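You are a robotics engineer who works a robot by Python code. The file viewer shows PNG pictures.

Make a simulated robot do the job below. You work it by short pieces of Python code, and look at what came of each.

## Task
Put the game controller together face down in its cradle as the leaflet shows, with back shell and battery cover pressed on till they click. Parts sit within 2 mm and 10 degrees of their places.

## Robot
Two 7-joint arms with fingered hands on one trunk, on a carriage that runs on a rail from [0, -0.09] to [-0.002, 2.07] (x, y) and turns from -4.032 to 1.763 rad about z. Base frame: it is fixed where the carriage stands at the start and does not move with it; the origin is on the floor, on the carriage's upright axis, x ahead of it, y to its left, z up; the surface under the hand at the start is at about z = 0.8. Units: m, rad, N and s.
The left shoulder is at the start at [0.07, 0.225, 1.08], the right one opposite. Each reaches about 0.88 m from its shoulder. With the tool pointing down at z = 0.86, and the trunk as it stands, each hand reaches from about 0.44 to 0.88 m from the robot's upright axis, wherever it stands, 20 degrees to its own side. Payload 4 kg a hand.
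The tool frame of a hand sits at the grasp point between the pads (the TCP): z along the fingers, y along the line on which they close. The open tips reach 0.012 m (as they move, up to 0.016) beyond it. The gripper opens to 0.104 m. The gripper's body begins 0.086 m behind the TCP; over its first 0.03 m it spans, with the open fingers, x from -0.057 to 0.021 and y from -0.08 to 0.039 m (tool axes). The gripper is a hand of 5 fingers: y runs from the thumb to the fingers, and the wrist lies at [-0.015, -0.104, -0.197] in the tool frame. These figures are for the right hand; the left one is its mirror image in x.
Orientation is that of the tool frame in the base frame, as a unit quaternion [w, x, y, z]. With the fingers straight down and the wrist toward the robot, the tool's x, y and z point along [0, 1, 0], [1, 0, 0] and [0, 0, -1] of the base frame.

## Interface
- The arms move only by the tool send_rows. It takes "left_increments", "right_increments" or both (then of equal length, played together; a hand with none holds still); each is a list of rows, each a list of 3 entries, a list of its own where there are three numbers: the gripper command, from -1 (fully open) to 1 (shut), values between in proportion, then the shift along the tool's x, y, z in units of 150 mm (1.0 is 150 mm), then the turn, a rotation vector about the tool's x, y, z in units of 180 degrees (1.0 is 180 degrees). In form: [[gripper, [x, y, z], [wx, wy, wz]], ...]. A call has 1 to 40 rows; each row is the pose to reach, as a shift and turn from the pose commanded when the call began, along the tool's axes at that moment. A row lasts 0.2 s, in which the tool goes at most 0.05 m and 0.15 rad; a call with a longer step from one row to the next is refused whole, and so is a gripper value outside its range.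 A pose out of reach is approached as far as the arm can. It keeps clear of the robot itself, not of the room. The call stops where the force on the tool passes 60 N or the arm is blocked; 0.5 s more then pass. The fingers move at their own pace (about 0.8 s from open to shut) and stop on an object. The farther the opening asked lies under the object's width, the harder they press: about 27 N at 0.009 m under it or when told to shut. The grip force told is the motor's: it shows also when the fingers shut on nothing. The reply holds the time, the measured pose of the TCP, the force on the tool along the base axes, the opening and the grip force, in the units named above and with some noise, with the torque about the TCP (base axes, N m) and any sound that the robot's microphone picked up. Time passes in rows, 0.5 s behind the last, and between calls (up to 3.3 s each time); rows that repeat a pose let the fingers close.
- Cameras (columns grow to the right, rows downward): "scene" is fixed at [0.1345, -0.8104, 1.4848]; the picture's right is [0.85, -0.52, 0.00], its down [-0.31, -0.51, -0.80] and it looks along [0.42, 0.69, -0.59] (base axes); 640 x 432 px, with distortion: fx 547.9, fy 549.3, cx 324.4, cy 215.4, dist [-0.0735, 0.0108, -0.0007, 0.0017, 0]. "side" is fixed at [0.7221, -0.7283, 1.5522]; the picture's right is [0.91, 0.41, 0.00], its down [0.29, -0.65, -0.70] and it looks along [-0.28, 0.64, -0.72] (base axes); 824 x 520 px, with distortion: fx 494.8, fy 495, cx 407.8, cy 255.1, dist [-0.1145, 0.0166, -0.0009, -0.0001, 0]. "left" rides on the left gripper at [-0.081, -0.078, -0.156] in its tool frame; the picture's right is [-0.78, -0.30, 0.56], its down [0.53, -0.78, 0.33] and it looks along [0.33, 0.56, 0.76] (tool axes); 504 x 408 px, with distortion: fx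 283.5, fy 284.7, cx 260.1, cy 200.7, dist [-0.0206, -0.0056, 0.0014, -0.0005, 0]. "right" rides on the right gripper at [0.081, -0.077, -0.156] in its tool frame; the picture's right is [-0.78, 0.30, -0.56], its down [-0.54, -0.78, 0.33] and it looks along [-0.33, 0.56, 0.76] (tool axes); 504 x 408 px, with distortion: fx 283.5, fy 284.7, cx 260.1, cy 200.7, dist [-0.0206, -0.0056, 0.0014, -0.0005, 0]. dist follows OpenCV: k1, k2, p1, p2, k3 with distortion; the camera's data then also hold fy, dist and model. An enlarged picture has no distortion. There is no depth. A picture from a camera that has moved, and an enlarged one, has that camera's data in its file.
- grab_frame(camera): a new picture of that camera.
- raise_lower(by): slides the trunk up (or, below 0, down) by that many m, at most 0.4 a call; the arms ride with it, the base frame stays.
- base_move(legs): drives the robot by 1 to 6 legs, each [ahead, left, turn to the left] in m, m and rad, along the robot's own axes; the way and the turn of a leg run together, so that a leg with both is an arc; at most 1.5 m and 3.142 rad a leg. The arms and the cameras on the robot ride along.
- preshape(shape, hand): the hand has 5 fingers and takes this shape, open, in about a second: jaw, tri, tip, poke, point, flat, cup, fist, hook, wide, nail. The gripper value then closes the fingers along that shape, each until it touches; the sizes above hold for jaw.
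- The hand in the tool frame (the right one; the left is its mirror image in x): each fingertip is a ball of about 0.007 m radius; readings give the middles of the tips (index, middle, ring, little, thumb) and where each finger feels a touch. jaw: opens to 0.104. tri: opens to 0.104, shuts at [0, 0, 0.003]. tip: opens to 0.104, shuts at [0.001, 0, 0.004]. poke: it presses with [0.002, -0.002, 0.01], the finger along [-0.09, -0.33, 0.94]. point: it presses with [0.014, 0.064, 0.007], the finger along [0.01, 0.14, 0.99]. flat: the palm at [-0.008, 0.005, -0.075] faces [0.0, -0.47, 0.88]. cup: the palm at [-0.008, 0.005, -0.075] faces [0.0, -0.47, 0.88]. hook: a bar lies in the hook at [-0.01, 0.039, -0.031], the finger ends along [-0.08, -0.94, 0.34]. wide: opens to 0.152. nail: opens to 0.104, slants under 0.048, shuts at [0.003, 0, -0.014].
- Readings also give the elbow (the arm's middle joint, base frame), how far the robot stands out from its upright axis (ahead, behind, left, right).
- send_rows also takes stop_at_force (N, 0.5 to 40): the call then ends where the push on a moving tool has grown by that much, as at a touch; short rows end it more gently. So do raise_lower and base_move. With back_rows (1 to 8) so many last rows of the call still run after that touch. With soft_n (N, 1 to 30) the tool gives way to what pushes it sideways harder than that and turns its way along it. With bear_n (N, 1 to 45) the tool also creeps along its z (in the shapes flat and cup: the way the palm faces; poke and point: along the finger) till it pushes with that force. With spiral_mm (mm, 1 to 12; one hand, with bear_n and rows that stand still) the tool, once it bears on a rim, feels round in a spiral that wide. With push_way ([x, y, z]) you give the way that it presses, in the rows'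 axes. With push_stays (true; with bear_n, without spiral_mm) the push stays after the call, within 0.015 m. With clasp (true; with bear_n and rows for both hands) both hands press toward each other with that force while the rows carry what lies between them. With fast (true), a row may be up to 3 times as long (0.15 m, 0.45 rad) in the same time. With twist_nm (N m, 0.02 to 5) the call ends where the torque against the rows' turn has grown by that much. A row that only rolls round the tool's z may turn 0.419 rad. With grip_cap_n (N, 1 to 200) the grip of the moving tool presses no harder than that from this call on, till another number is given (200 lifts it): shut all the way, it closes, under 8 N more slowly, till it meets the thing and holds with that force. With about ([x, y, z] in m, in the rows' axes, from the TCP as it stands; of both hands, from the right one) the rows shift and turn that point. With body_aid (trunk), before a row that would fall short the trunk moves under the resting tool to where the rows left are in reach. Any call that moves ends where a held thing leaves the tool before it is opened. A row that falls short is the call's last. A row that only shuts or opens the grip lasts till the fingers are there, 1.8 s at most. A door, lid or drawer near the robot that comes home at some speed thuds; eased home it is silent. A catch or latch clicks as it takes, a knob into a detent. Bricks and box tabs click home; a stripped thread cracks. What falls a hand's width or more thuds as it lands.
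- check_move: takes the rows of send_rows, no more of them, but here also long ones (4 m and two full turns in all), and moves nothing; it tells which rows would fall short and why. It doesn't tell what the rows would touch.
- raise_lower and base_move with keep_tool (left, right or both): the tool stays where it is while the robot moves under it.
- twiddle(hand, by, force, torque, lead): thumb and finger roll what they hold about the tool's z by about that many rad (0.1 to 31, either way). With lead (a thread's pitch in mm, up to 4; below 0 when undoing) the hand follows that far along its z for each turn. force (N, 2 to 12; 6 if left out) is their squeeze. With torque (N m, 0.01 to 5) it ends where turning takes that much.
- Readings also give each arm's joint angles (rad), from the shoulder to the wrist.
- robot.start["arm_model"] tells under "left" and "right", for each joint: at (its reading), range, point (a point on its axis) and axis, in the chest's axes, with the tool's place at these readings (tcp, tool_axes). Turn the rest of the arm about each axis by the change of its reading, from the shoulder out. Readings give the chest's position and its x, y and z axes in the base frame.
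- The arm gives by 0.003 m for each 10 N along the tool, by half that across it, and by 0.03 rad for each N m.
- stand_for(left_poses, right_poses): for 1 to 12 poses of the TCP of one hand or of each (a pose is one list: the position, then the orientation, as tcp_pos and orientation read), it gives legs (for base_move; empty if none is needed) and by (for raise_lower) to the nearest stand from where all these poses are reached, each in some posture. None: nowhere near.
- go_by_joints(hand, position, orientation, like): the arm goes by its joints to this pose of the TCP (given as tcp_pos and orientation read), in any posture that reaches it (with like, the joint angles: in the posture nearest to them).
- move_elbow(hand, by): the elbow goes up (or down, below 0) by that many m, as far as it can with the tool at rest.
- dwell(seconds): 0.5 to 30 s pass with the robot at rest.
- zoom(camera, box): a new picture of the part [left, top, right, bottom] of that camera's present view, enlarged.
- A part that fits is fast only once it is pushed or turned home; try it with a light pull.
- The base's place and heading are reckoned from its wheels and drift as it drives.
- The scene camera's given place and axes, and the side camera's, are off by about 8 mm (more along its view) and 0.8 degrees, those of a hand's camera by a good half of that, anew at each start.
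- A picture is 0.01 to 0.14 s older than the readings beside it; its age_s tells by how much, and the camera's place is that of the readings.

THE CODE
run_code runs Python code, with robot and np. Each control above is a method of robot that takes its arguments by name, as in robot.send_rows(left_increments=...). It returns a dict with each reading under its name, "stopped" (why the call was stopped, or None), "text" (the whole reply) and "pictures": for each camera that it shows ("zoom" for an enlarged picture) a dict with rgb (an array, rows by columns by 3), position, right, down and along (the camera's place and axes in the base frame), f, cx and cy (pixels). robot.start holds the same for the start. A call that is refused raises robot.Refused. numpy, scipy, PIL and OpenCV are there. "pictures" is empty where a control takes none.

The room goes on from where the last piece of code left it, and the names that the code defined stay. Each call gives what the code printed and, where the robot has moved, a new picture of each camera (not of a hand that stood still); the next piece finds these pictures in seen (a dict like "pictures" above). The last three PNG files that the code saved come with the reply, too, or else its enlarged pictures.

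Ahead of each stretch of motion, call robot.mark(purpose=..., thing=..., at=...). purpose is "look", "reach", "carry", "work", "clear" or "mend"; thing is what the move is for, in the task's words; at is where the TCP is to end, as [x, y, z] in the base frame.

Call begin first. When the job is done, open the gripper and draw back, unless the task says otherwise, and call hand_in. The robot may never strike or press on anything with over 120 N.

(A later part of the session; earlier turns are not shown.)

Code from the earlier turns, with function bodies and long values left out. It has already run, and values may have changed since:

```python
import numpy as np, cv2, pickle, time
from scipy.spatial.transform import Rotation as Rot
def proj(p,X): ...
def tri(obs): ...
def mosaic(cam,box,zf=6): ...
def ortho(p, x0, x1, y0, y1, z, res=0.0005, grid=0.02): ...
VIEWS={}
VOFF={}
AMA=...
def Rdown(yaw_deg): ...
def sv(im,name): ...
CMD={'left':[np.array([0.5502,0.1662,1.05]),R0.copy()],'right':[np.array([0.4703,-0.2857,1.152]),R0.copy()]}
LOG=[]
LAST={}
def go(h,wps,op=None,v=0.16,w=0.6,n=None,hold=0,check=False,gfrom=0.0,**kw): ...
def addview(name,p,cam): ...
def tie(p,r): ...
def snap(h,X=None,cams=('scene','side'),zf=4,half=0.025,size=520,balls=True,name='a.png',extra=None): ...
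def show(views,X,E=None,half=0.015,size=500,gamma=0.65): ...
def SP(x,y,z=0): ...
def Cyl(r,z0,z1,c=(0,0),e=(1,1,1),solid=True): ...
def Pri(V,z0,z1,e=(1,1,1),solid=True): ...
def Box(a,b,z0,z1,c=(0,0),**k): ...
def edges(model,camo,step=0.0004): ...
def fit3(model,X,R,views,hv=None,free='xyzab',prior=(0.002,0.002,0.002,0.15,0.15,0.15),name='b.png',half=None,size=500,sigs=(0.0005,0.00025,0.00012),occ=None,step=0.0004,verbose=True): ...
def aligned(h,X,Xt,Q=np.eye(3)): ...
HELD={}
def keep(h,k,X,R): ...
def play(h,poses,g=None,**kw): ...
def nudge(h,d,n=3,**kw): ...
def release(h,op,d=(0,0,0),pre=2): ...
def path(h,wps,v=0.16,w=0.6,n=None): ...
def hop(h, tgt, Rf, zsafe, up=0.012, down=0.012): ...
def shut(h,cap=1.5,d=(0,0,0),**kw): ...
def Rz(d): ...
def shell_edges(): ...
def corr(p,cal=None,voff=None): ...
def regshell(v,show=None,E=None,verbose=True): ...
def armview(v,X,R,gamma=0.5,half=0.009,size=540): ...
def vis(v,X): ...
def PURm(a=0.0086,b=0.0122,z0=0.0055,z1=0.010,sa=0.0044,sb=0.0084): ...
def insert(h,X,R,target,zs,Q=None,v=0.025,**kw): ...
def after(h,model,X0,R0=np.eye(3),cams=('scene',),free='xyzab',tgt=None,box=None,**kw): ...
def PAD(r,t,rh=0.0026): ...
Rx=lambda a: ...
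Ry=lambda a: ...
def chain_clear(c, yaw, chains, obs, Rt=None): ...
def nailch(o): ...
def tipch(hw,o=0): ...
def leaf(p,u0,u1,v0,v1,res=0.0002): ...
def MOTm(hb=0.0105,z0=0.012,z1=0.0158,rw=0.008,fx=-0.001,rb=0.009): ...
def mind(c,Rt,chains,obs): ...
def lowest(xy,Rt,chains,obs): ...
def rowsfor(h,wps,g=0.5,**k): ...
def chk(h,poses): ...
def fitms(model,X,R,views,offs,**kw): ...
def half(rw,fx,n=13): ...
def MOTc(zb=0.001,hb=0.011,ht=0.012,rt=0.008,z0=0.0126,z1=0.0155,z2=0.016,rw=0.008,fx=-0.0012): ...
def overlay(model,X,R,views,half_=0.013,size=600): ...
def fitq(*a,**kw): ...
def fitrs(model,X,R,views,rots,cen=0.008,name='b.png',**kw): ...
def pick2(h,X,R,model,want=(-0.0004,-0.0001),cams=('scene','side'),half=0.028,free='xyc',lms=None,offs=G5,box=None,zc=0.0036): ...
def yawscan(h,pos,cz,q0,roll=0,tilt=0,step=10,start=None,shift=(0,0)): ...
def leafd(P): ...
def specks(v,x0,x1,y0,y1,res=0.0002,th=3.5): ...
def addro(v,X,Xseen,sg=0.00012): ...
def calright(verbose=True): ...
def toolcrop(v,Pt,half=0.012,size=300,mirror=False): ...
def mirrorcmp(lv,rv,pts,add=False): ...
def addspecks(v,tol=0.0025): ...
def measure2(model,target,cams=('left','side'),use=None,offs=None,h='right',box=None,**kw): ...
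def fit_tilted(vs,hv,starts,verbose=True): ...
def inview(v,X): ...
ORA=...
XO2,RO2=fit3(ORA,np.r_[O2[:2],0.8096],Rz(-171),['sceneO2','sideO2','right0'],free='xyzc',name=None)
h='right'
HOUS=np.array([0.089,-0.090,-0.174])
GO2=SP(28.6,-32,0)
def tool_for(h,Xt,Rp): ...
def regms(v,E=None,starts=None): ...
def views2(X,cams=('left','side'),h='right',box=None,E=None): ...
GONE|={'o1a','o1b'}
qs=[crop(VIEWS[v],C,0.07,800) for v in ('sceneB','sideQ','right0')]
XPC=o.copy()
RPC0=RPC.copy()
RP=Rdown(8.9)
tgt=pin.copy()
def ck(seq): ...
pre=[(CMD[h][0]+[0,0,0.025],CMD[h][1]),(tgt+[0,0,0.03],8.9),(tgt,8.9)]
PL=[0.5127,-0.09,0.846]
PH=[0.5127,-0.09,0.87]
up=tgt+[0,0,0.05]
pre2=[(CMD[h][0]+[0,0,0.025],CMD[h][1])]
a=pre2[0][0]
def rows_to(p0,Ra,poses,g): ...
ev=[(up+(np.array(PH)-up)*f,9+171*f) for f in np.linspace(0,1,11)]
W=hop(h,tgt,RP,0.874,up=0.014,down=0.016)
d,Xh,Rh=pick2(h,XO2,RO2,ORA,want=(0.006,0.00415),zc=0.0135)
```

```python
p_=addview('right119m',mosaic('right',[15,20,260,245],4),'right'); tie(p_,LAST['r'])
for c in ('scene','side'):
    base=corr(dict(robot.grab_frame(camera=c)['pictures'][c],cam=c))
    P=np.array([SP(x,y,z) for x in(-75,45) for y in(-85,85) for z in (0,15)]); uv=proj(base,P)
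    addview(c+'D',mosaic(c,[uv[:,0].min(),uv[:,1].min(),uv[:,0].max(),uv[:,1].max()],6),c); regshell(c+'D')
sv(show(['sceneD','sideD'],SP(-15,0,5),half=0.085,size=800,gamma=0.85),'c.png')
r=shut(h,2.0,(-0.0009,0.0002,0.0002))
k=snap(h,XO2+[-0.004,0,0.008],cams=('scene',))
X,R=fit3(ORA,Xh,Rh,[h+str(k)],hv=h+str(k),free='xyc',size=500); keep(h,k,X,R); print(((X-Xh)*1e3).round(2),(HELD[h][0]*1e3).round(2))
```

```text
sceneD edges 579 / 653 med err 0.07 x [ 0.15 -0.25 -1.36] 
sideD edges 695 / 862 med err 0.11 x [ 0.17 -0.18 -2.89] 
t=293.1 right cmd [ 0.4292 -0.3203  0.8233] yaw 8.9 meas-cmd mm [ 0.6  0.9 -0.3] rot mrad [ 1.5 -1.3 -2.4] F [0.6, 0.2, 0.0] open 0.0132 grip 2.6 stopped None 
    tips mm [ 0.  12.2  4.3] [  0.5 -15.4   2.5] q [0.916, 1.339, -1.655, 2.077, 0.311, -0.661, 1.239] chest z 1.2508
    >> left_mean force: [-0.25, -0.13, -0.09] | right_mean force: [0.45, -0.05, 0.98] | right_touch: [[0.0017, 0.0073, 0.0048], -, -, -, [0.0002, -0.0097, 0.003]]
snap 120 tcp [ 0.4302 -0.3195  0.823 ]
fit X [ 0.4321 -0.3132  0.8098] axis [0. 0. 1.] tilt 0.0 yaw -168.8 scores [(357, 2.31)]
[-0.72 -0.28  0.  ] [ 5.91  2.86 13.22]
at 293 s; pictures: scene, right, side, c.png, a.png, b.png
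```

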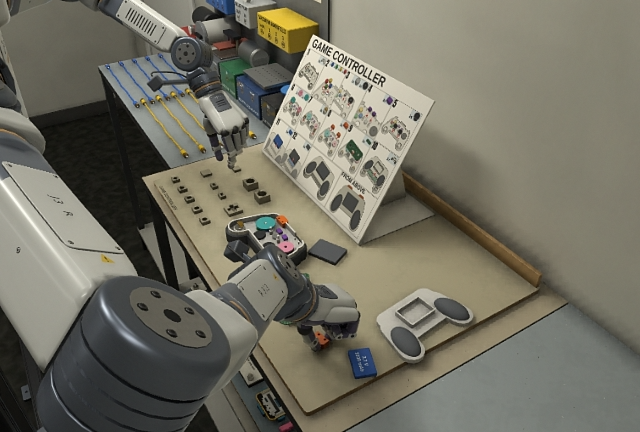

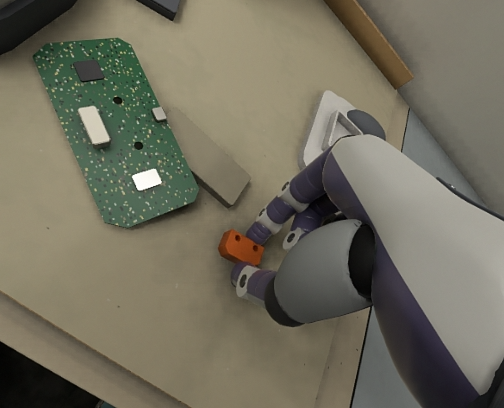

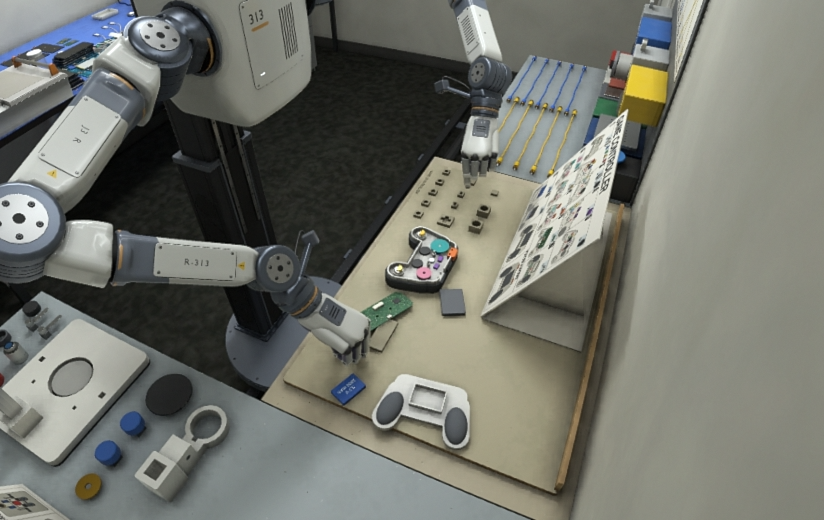

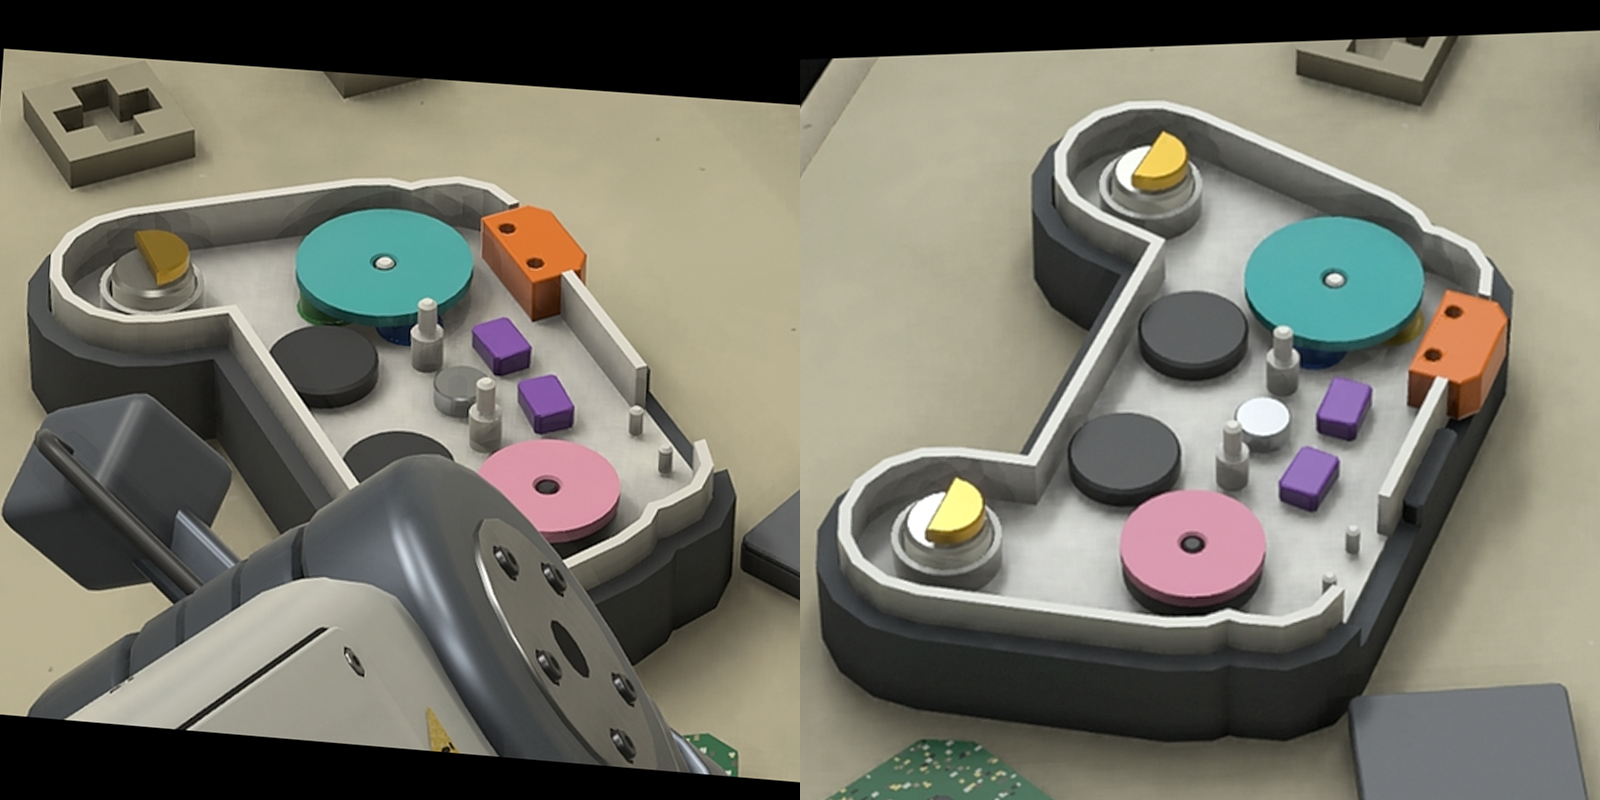

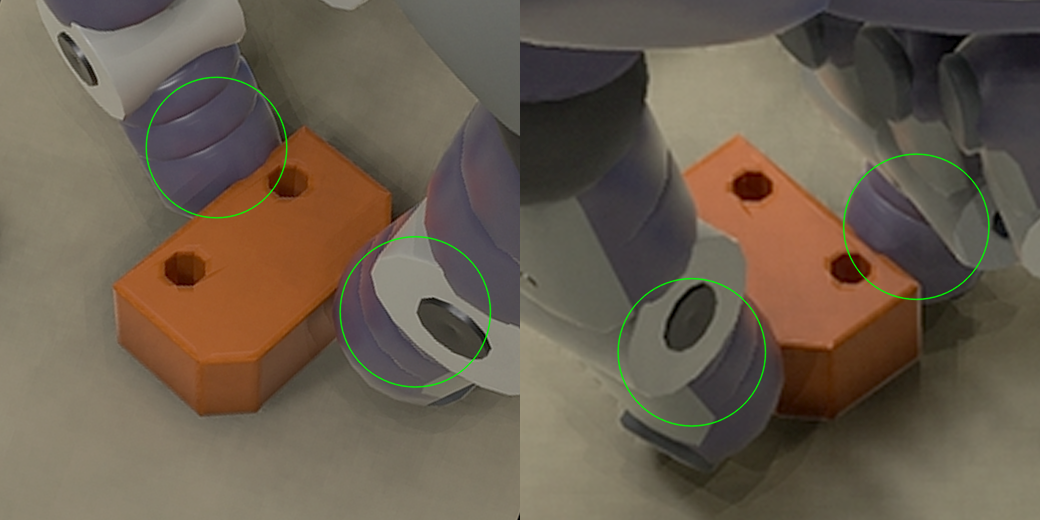

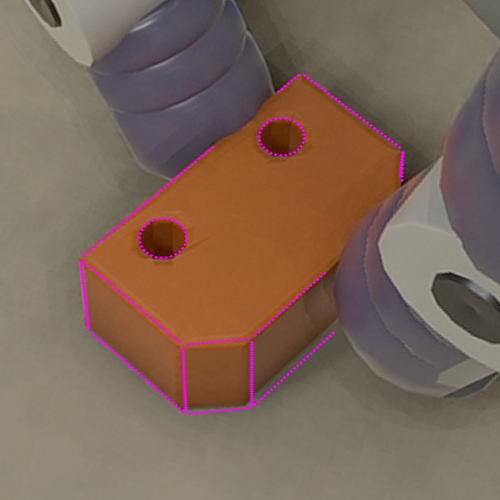

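```python
HELD[h]=(np.array([0.0060,0.0041,0.0133]),Rdown(8.9).T@Rz(-171))
pt,Rn=tool_for(h,GO2+[0,0,0.0148],Ry(5))
p,Rc=CMD[h]
W=[(p+[0,0,0.016],Rc,0.4),([0.438,-0.30,0.866],28),([0.465,-0.225,0.878],85),([0.497,-0.135,0.877],148),(pt+[0,0,0.009],Rn,0.35),(pt,Rn,0.45)]
ps=path(h,W,w=0.68); print(len(ps),pt,min(leafd(a+b@HOUS)[0] for a,b in ps))
robot.mark(purpose='carry',thing='second orange shoulder button onto its pins',at=[float(v) for v in pt-[0,0,0.009]])
r=go(h,W,w=0.68,hold=1,check=True,grip_cap_n=2.5)
X,R=measure2(ORA,GO2,cams=('left','side'),free='xyzabc',box=[110,20,420,408],size=550)
print(Rot.from_matrix(R).as_euler('xyz',degrees=True).round(1))
```

```text
29 [ 0.5138 -0.0898  0.8554] 0.10570713038173885
t=299.3 right cmd [ 0.5138 -0.0898  0.8554] yaw 179.9 meas-cmd mm [ 0.7 -0.4 -1.7] rot mrad [-0.   3.3 -2.5] F [-0.2, -0.8, -0.5] open 0.0131 grip 2.3 stopped None 
    tips mm [ 0.  12.2  4.3] [  0.5 -15.4   2.5] q [1.293, 0.15, -1.752, 0.827, 1.983, -1.796, -2.457] chest z 1.2472
    >> right_touch: [[0.0003, 0.0062, 0.0045], -, -, -, [0.0002, -0.0086, 0.0034]]
right121 edges 321 / 392 med err 0.06 x [-0.37  0.22  0.55 -0.93 -0.41  0.15] tcp [ 0.5133 -0.0903  0.8539]
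left121 edges 709 / 806 med err 0.08 x [ 0.83  0.29  3.32 -0.73  0.1   0.25] tcp [0.4767 0.1582 0.8874]
side121 edges 521 / 664 med err 0.11 x [ 0.22 -0.28 -2.96] 
fit X [ 0.5088 -0.0967  0.8416] axis [0.113 0.002 0.994] tilt 6.5 yaw 0.5 scores [(362, 3.15), (296, 2.23), (371, 2.64)]
view 121 part - target mm [ 0.29 -0.96 13.81] in tool [ 6.44  3.36 12.67] tcp-cmd [-0.45 -0.55 -1.55]
[-0.   6.5  0.5]
at 299 s; pictures: scene, right, side, b.png
```

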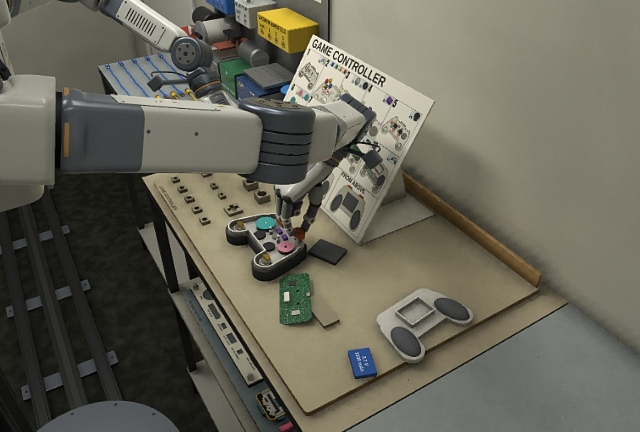

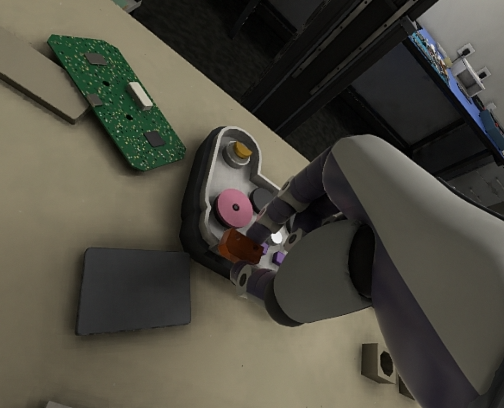

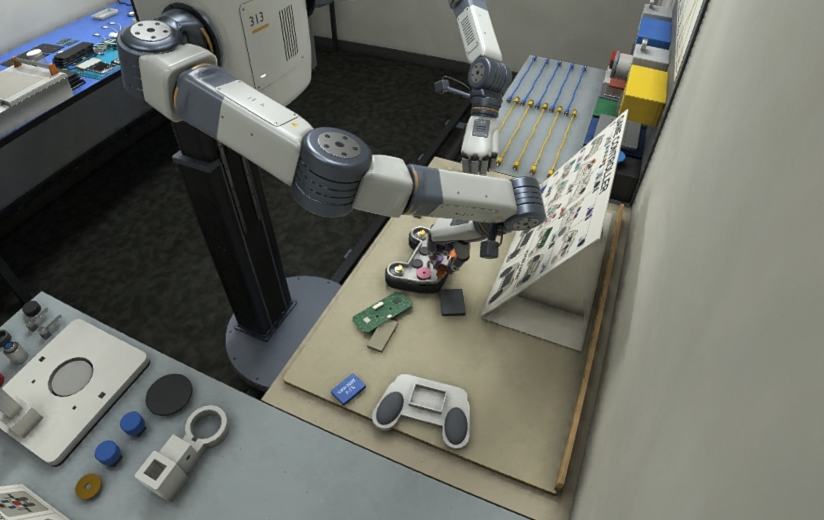

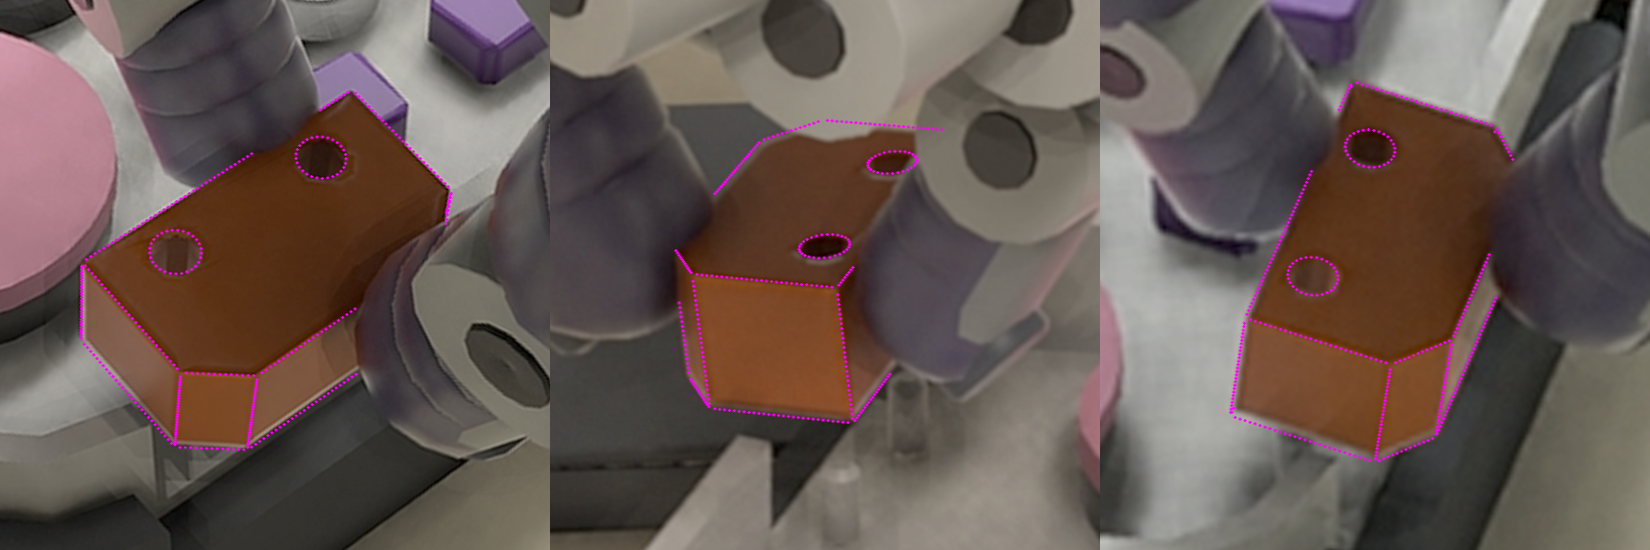

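```python
p_=addview('right121m',mosaic('right',[30,20,210,345],4),'right'); tie(p_,LAST['r']); p_['tcp']=VIEWS['right121']['tcp'].copy(); VOFF['right121m']=VOFF['right121'].copy()
Q=Ry(6)@R.T
pt,Rn=aligned(h,X,GO2+[0,0,0.0128],Q); p=CMD[h][0]
r=go(h,[(np.r_[pt[:2],p[2]-0.0003],Rn,0.3),(pt,Rn,0.25)],v=0.02,hold=1)
X,R=measure2(ORA,GO2,cams=('left','side'),free='xyzabc',box=[150,110,345,330],size=550)
print(Rot.from_matrix(R).as_euler('xyz',degrees=True).round(1))
```

```text
t=300.4 right cmd [ 0.5134 -0.0889  0.8545] yaw 179.4 meas-cmd mm [ 0.9  1.1 -0.6] rot mrad [4.7 0.8 0.1] F [0.5, -0.6, -1.2] open 0.0131 grip 2.8 stopped None 
    tips mm [ 0.  12.2  4.3] [  0.5 -15.4   2.5] q [1.293, 0.162, -1.749, 0.852, 1.979, -1.778, -2.438] chest z 1.2472
    >> right_touch: [[0.0008, 0.0066, 0.0039], -, -, -, [0.0011, -0.0085, 0.0028]]
right122 edges 319 / 386 med err 0.06 x [-0.48 -0.06  1.8  -0.83 -0.73 -0.31] tcp [ 0.5129 -0.0887  0.8536]
left122 edges 703 / 803 med err 0.08 x [ 1.    0.21  3.3  -0.68  0.25  0.23] tcp [0.4768 0.1584 0.8873]
side122 edges 523 / 664 med err 0.11 x [ 0.22 -0.28 -2.89] 
fit X [ 0.5087 -0.0951  0.8412] axis [ 0.09  -0.002  0.996] tilt 5.2 yaw 0.1 scores [(362, 3.18), (296, 2.2), (371, 2.54)]
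view 122 part - target mm [ 0.15  0.7  13.4 ] in tool [ 6.48  3.2  12.67] tcp-cmd [-0.49  0.16 -0.92]
[0.1 5.2 0.1]
at 300 s; pictures: scene, side, b.png
```

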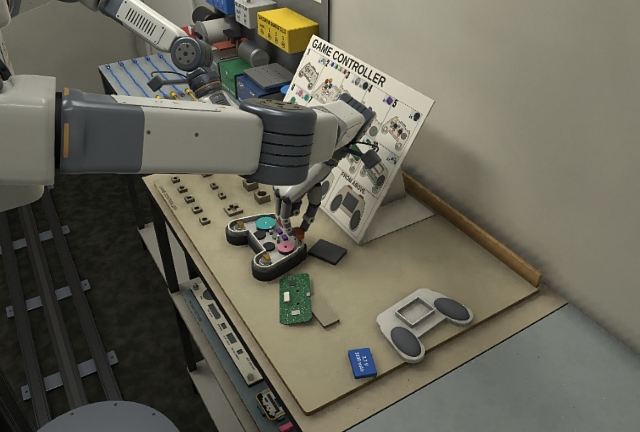

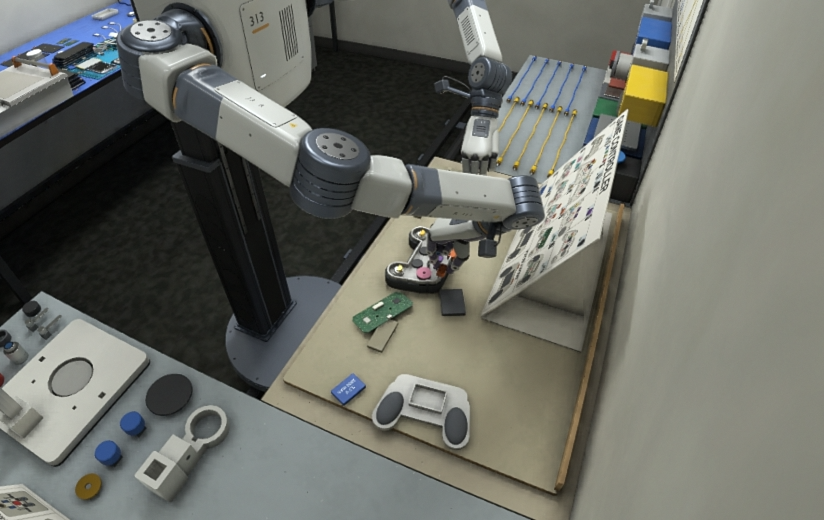

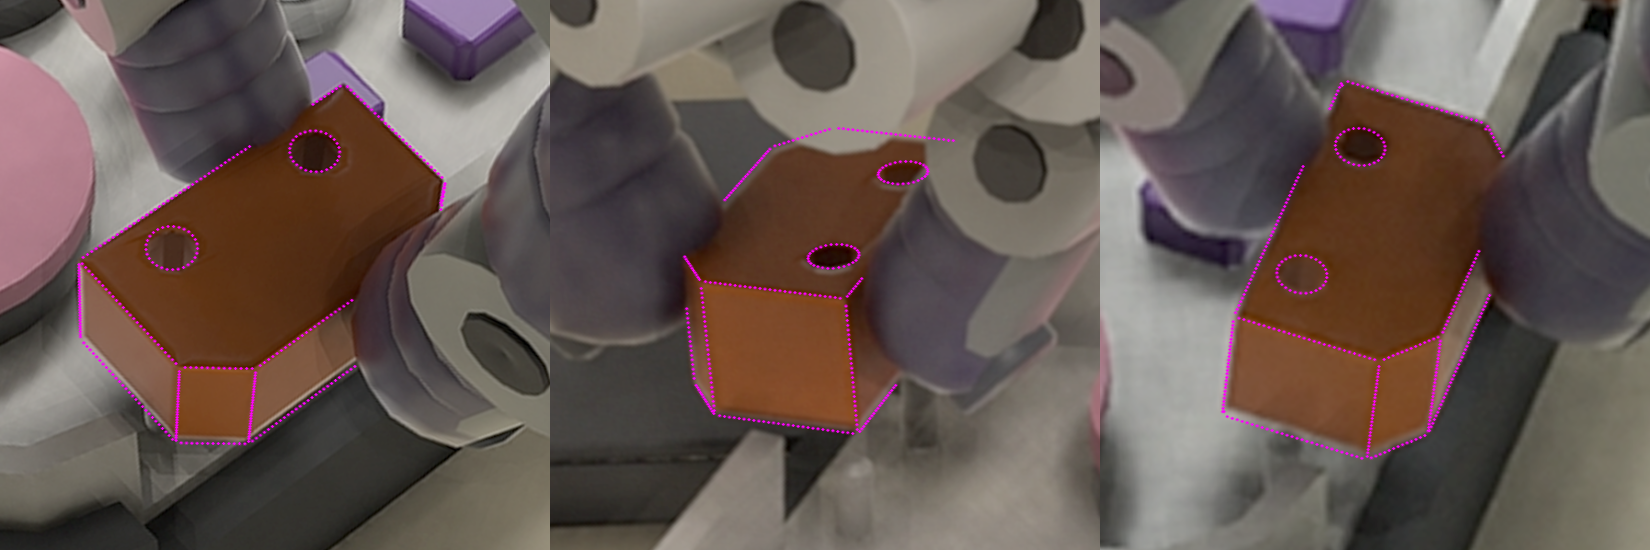

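```python
p,Rc=CMD[h]
r=play(h,[(p+np.array(d)*1e-3,Rc) for d in [(-0.1,-0.7,-0.2),(-0.1,-0.7,-0.6),(-0.1,-0.65,-2.2),(-0.1,-0.65,-4.0),(-0.1,-0.65,-5.0),(-0.1,-0.65,-5.0)]],stop_at_force=2.5)
X,R=measure2(ORA,GO2,cams=('left','side'),free='xyzabc',box=[150,110,345,330],size=550)
print(Rot.from_matrix(R).as_euler('xyz',degrees=True).round(1))
```

```text
t=301.8 right cmd [ 0.5133 -0.0895  0.8495] yaw 179.4 meas-cmd mm [ 0.4 -0.1  0.5] rot mrad [4.7 0.8 0.1] F [0.0, -0.4, 0.8] open 0.0131 grip 2.4 stopped None 
    tips mm [ 0.  12.2  4.3] [  0.5 -15.4   2.5] q [1.288, 0.152, -1.772, 0.831, 1.988, -1.765, -2.457] chest z 1.2495
    >> right_touch: [[0.0008, 0.0066, 0.0042], -, -, -, [0.0001, -0.0081, 0.0028]]
right123 edges 328 / 394 med err 0.07 x [-0.5  -0.1   1.56 -0.7  -0.12 -0.64] tcp [ 0.5127 -0.0897  0.8488]
left123 edges 691 / 798 med err 0.08 x [ 1.01  0.24  3.43 -0.99  0.07 -0.07] tcp [0.4764 0.1582 0.887 ]
side123 edges 524 / 675 med err 0.11 x [ 0.22 -0.29 -2.91] 
fit X [ 0.5081 -0.096   0.8363] axis [ 0.111 -0.004  0.994] tilt 6.4 yaw 0.1 scores [(361, 3.26), (295, 2.08), (369, 2.67)]
view 123 part - target mm [-0.4  -0.23  8.59] in tool [ 6.38  3.5  12.73] tcp-cmd [-0.62 -0.22 -0.7 ]
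[0.2 6.4 0.1]
at 302 s; pictures: scene, right, side, b.png
```

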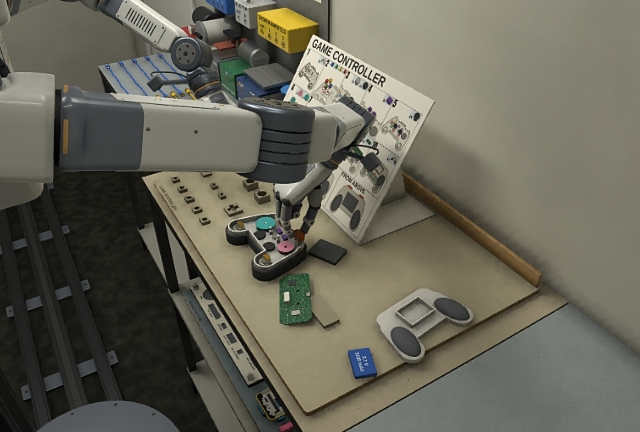

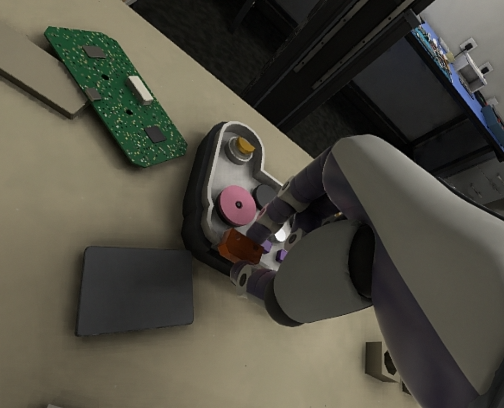

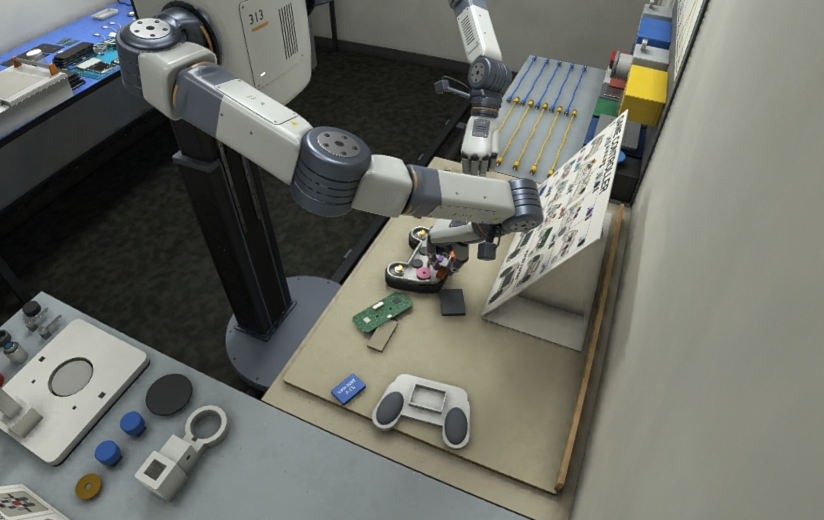

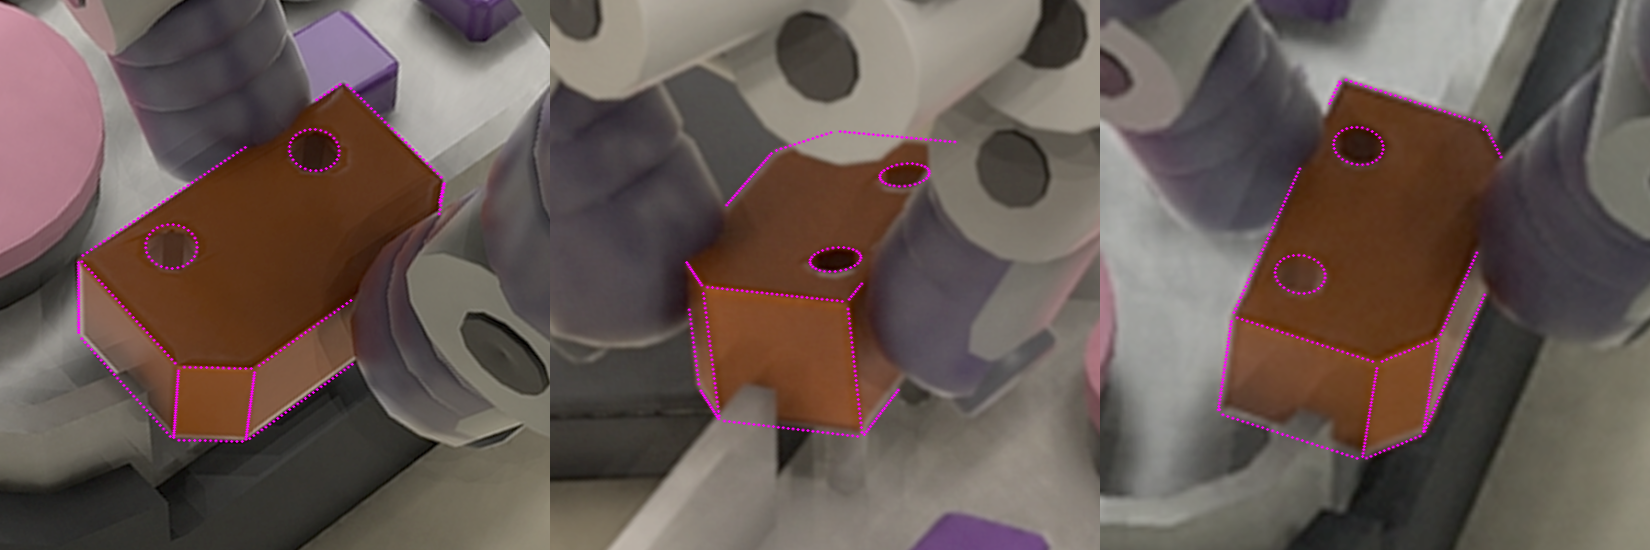

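```python
r=nudge(h,(0.4,0.15,-3.0),n=4,stop_at_force=2.5)
X,R=measure2(ORA,GO2,cams=('side',),free='xyzabc',box=[150,110,345,330],name=None)
e=(X-GO2)*1e3
if not r['stopped'] and np.abs(e[:2]).max()<0.65 and e[2]<6.6:
    r=release(h,0.020,(0,0,0),pre=1)
    k,hv,vs=views2(GO2,cams=('left','side'),box=[150,110,345,330])
    X,R=fitms(ORA,GO2,np.eye(3),vs,[(0,0,0),(0,0,2),(0,0,4),(0,0,6)],hv=hv,free='xyzabc',size=550,half=0.024)
    print(((X-GO2)*1e3).round(2),Rot.from_matrix(R).as_euler('xyz',degrees=True).round(1))
```

```text
t=302.8 right cmd [ 0.5137 -0.0894  0.8465] yaw 179.4 meas-cmd mm [-0.4  0.9 -1.2] rot mrad [4.7 0.8 0.1] F [-0.9, 0.7, 0.6] open 0.0137 grip 2.5 stopped None 
    tips mm [ 0.  12.2  4.3] [ -0.4 -13.9   2.6] q [1.283, 0.145, -1.77, 0.813, 1.984, -1.765, -2.466] chest z 1.2495
    >> right_touch: [[-0.0001, 0.0064, 0.0045], -, -, -, [-0.0002, -0.0081, 0.002]]
right124 edges 339 / 394 med err 0.07 x [-0.46  0.38  1.6  -0.16 -0.52  0.25] tcp [ 0.5134 -0.0891  0.8457]
side124 edges 542 / 682 med err 0.11 x [ 0.23 -0.27 -2.87] 
fit X [ 0.5089 -0.0957  0.834 ] axis [0.125 0.044 0.991] tilt 7.6 yaw 2.1 scores [(353, 3.22), (366, 2.44)]
view 124 part - target mm [0.43 0.11 6.28] in tool [ 6.64  3.42 11.95] tcp-cmd [-0.34  0.25 -0.79]
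t=304.1 right cmd [ 0.5137 -0.0894  0.8465] yaw 179.4 meas-cmd mm [-0.3  1.  -1.4] rot mrad [4.7 0.8 0.1] F [-0.1, 1.0, -0.8] open 0.0205 grip 0.1 stopped None 
    tips mm [ 0.2 16.1  4.2] [ -0.6 -17.2   2.7] q [1.283, 0.145, -1.772, 0.813, 1.984, -1.765, -2.466] chest z 1.2495
    >> left_mean force: [0.23, -0.02, 0.01] | right_mean force: [-0.03, -0.06, 0.4]
right125 edges 346 / 395 med err 0.05 x [-0.46  0.38  1.39 -0.07 -0.51  0.28] tcp [ 0.5135 -0.0891  0.8455]
left125 edges 688 / 804 med err 0.08 x [ 0.99  0.24  3.08 -0.7   0.07  0.28] tcp [0.4767 0.1582 0.8874]
side125 edges 557 / 691 med err 0.11 x [ 0.23 -0.2  -2.17] 
[(2.4, [-0.5, -0.1, -0.3]), (2.4, [-0.5, -0.1, -0.3]), (2.4, [-0.5, -0.2, -0.3]), (2.4, [-0.5, -0.1, -0.3])]
fit X [ 0.508  -0.0959  0.8274] axis [-0.008 -0.008  1.   ] tilt 0.6 yaw -0.3 scores [(422, 2.89), (338, 1.83), (442, 2.37)]
[-0.51 -0.12 -0.32] [ 0.4 -0.4 -0.3]
at 304 s; pictures: scene, right, side, b.png
```

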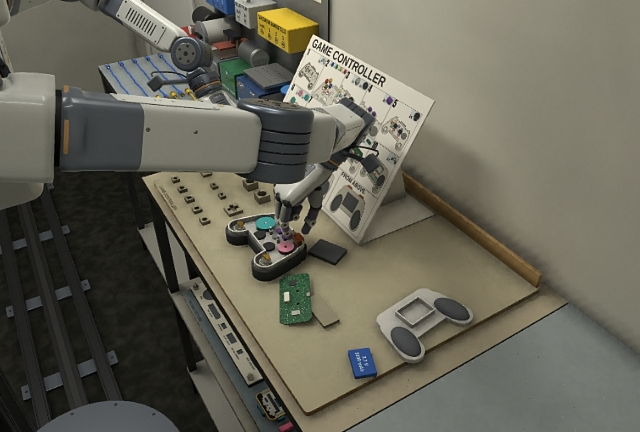

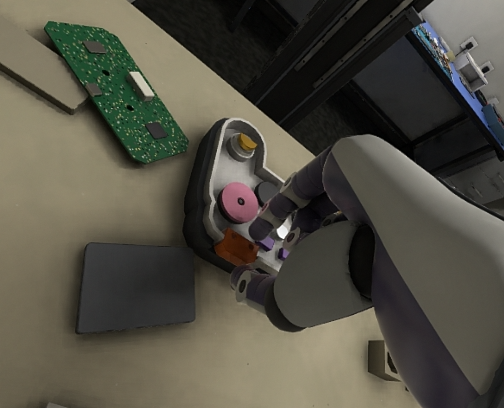

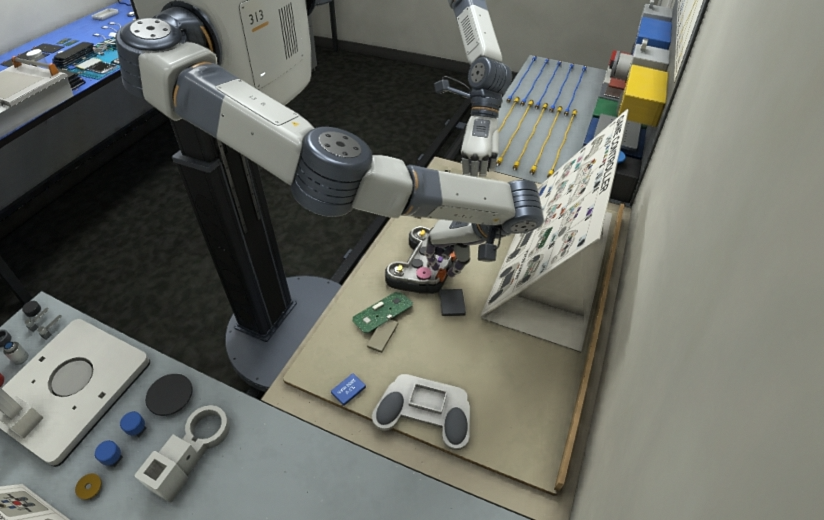

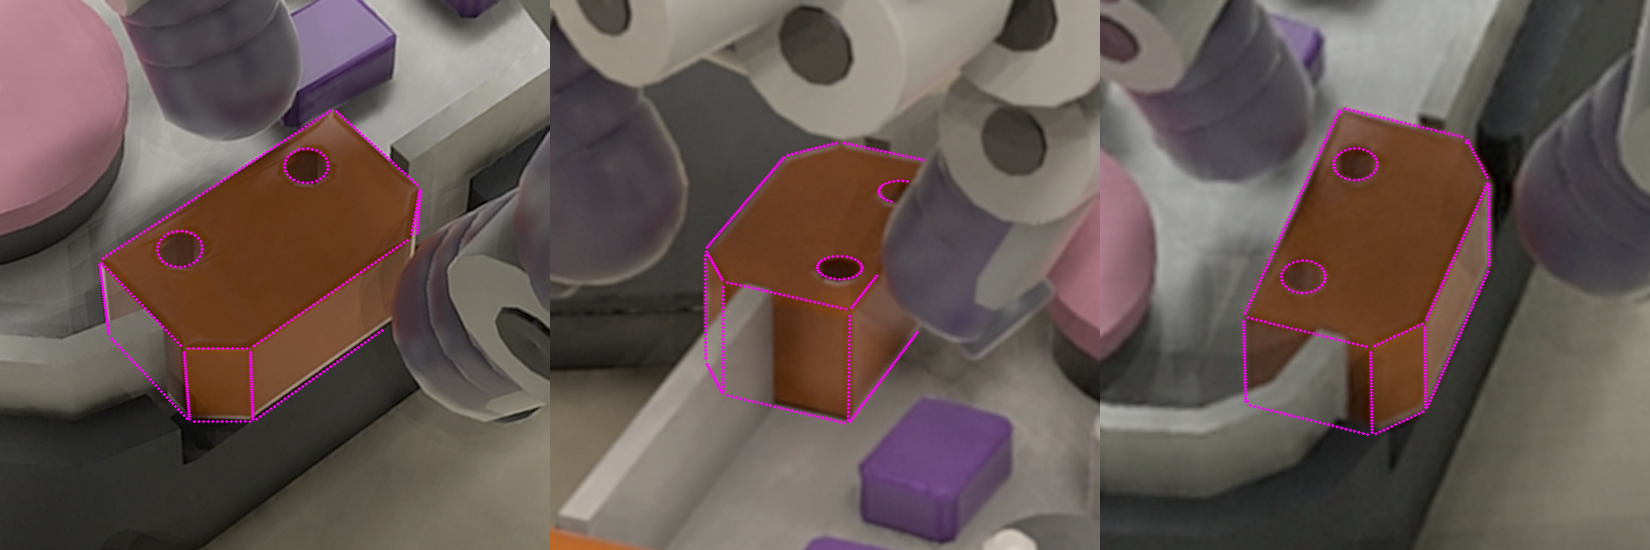

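```python
GONE|={'o2a','o2b'}
PV=np.array([(-32,50.3),(-32,-50.3),(-22.8,-57.2),(16,-57.2),(22,-51.2),(22,51.2),(16,57.2),(-22.8,57.2)])*1e-3
PCB=[Pri(PV,-0.0016,0,e=(0,1,0)),Cyl(0.0024,-0.0001,0,(0,0.015),e=(0,1,0),solid=False),Cyl(0.0024,-0.0001,0,(0,-0.015),e=(0,1,0),solid=False),Box(0.009,0.022,0,0.0064,c=(-0.018,0),e=(0,1,0)),Box(0.007,0.009,0,0.0033,c=(0.0185,0),e=(0,1,0))]
ims=[]
for v,Xc in (('right119m',None),('right121m',None)):
    pass
Pp=lambda x,y,z: XPC+RPC0@np.array([x,y,z])*1e-3
E1=np.vstack([XPC+edges([m],np.array([1.,0,0]),0.001)[0]@RPC0.T for m in PCB]+[XPC+edges([dict(m,e=(1,0,0))],np.array([1.,0,0]),0.001)[0]@RPC0.T for m in PCB[:1]+PCB[3:]])
sv(np.vstack([show(['right119m','right121m','sideQ'],Pp(20,0,1),E1,half=0.014,size=520),show(['right119m','right121m','sceneB'],Pp(-21,0,2),E1,half=0.02,size=520)]),'a.png')
```

```text
at 304 s; pictures: a.png
```

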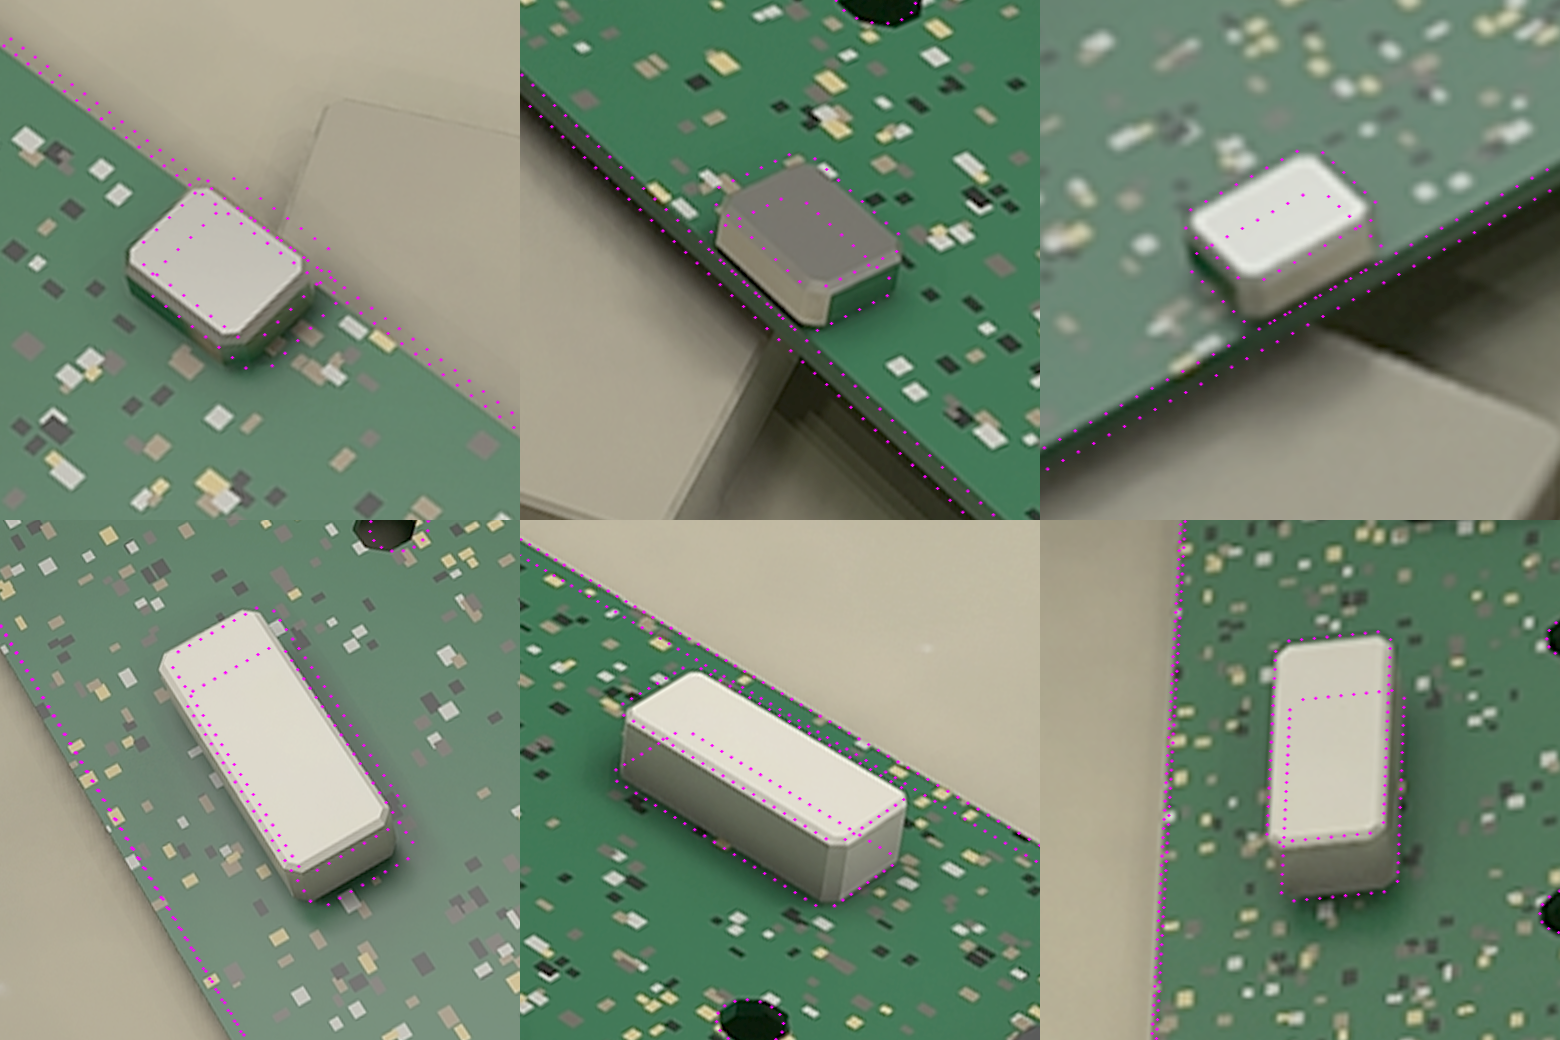

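```python
for o_ in ([(574,338),(570,472),(345,216)],[(768,592),(382,770),(720,107)],[(620,652),(227,695),(767,266)]):
    print(tri([(q,*uv) for q,uv in zip(qs,o_)]))
RIS=[Box(0.033,0.070,0,0.007,e=(1,1,1))]
ims=[ortho(corr(VIEWS[v]),0.44,0.495,-0.305,-0.215,0.8166,0.00012,0.01) for v in ('right121m','sideQ')]
sv(np.hstack(ims),'a.png')
L=[(l[2]['right_opening'],np.array(l[2]['right_fingertips'])[[0,4]].round(4).tolist()) for l in LOG if l[0]=='right' and l[2].get('right_shape')=='tip']
print(sorted(set((a,str(b)) for a,b in L))[-8:])
L=[(l[2]['left_opening'],np.array(l[2]['left_fingertips'])[[0,4]].round(4).tolist()) for l in LOG if l[0]=='left' and l[2].get('left_shape')=='tip' and l[2]['left_opening']>0.03]
print(sorted(set((a,str(b)) for a,b in L))[-12:])
```

```text
(array([ 0.4779, -0.2248,  0.8172]), [0.0008009500921973394, 0.0005653045226896895, 0.0003279315449765404])
(array([ 0.478 , -0.2935,  0.8157]), [0.0003200400544053945, 0.0004390884505921496, 0.00037779729345138827])
(array([ 0.4485, -0.2933,  0.8162]), [0.00037109414050218593, 0.00025242333401356625, 0.00026488489321676336])
[(0.0256, '[[-0.0007, 0.0202, 0.0042], [0.0002, -0.0217, 0.0028]]'), (0.0266, '[[0.0003, 0.0203, 0.0041], [0.0006, -0.0213, 0.0028]]'), (0.0272, '[[-0.0007, 0.0202, 0.0042], [0.0002, -0.0217, 0.0028]]'), (0.0279, '[[0.0001, 0.0202, 0.0045], [0.0004, -0.0221, 0.0024]]'), (0.0302, '[[-0.0002, 0.0223, 0.004], [0.0006, -0.023, 0.0035]]'), (0.097, '[[-0.0002, 0.0576, 0.0022], [0.0002, -0.0591, 0.0005]]'), (0.0973, '[[-0.0002, 0.0576, 0.0022], [0.0003, -0.0595, 0.0007]]'), (0.1043, '[[-0.0003, 0.0579, 0.0021], [-0.0002, -0.0601, 0.002]]')]
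[(0.0308, '[[-0.0013, 0.0218, 0.0044], [0.0001, -0.0207, 0.0036]]'), (0.0313, '[[0.0001, 0.0219, 0.0038], [0.0004, -0.0233, 0.0033]]'), (0.0323, '[[0.0002, 0.024, 0.0048], [-0.0009, -0.0235, 0.003]]'), (0.0339, '[[0.0, 0.0238, 0.0037], [-0.0012, -0.0249, 0.0033]]'), (0.0339, '[[0.0, 0.0238, 0.0037], [0.0002, -0.0253, 0.0028]]'), (0.0342, '[[-0.0008, 0.0252, 0.0043], [-0.0002, -0.0257, 0.0031]]'), (0.0342, '[[0.0, 0.0238, 0.0037], [-0.0001, -0.025, 0.0027]]'), (0.0342, '[[0.0007, 0.0236, 0.0043], [0.0003, -0.0252, 0.002]]'), (0.0368, '[[0.0, 0.0262, 0.0034], [0.0004, -0.027, 0.0026]]'), (0.0412, '[[0.0, 0.0271, 0.0044], [0.0002, -0.0297, 0.0028]]'), (0.051, '[[0.0005, 0.034, 0.0044], [-0.0002, -0.0315, 0.0031]]'), (0.1035, '[[-0.0007, 0.058, 0.0031], [0.0001, -0.0596, 0.0028]]')]
at 304 s; pictures: a.png
```

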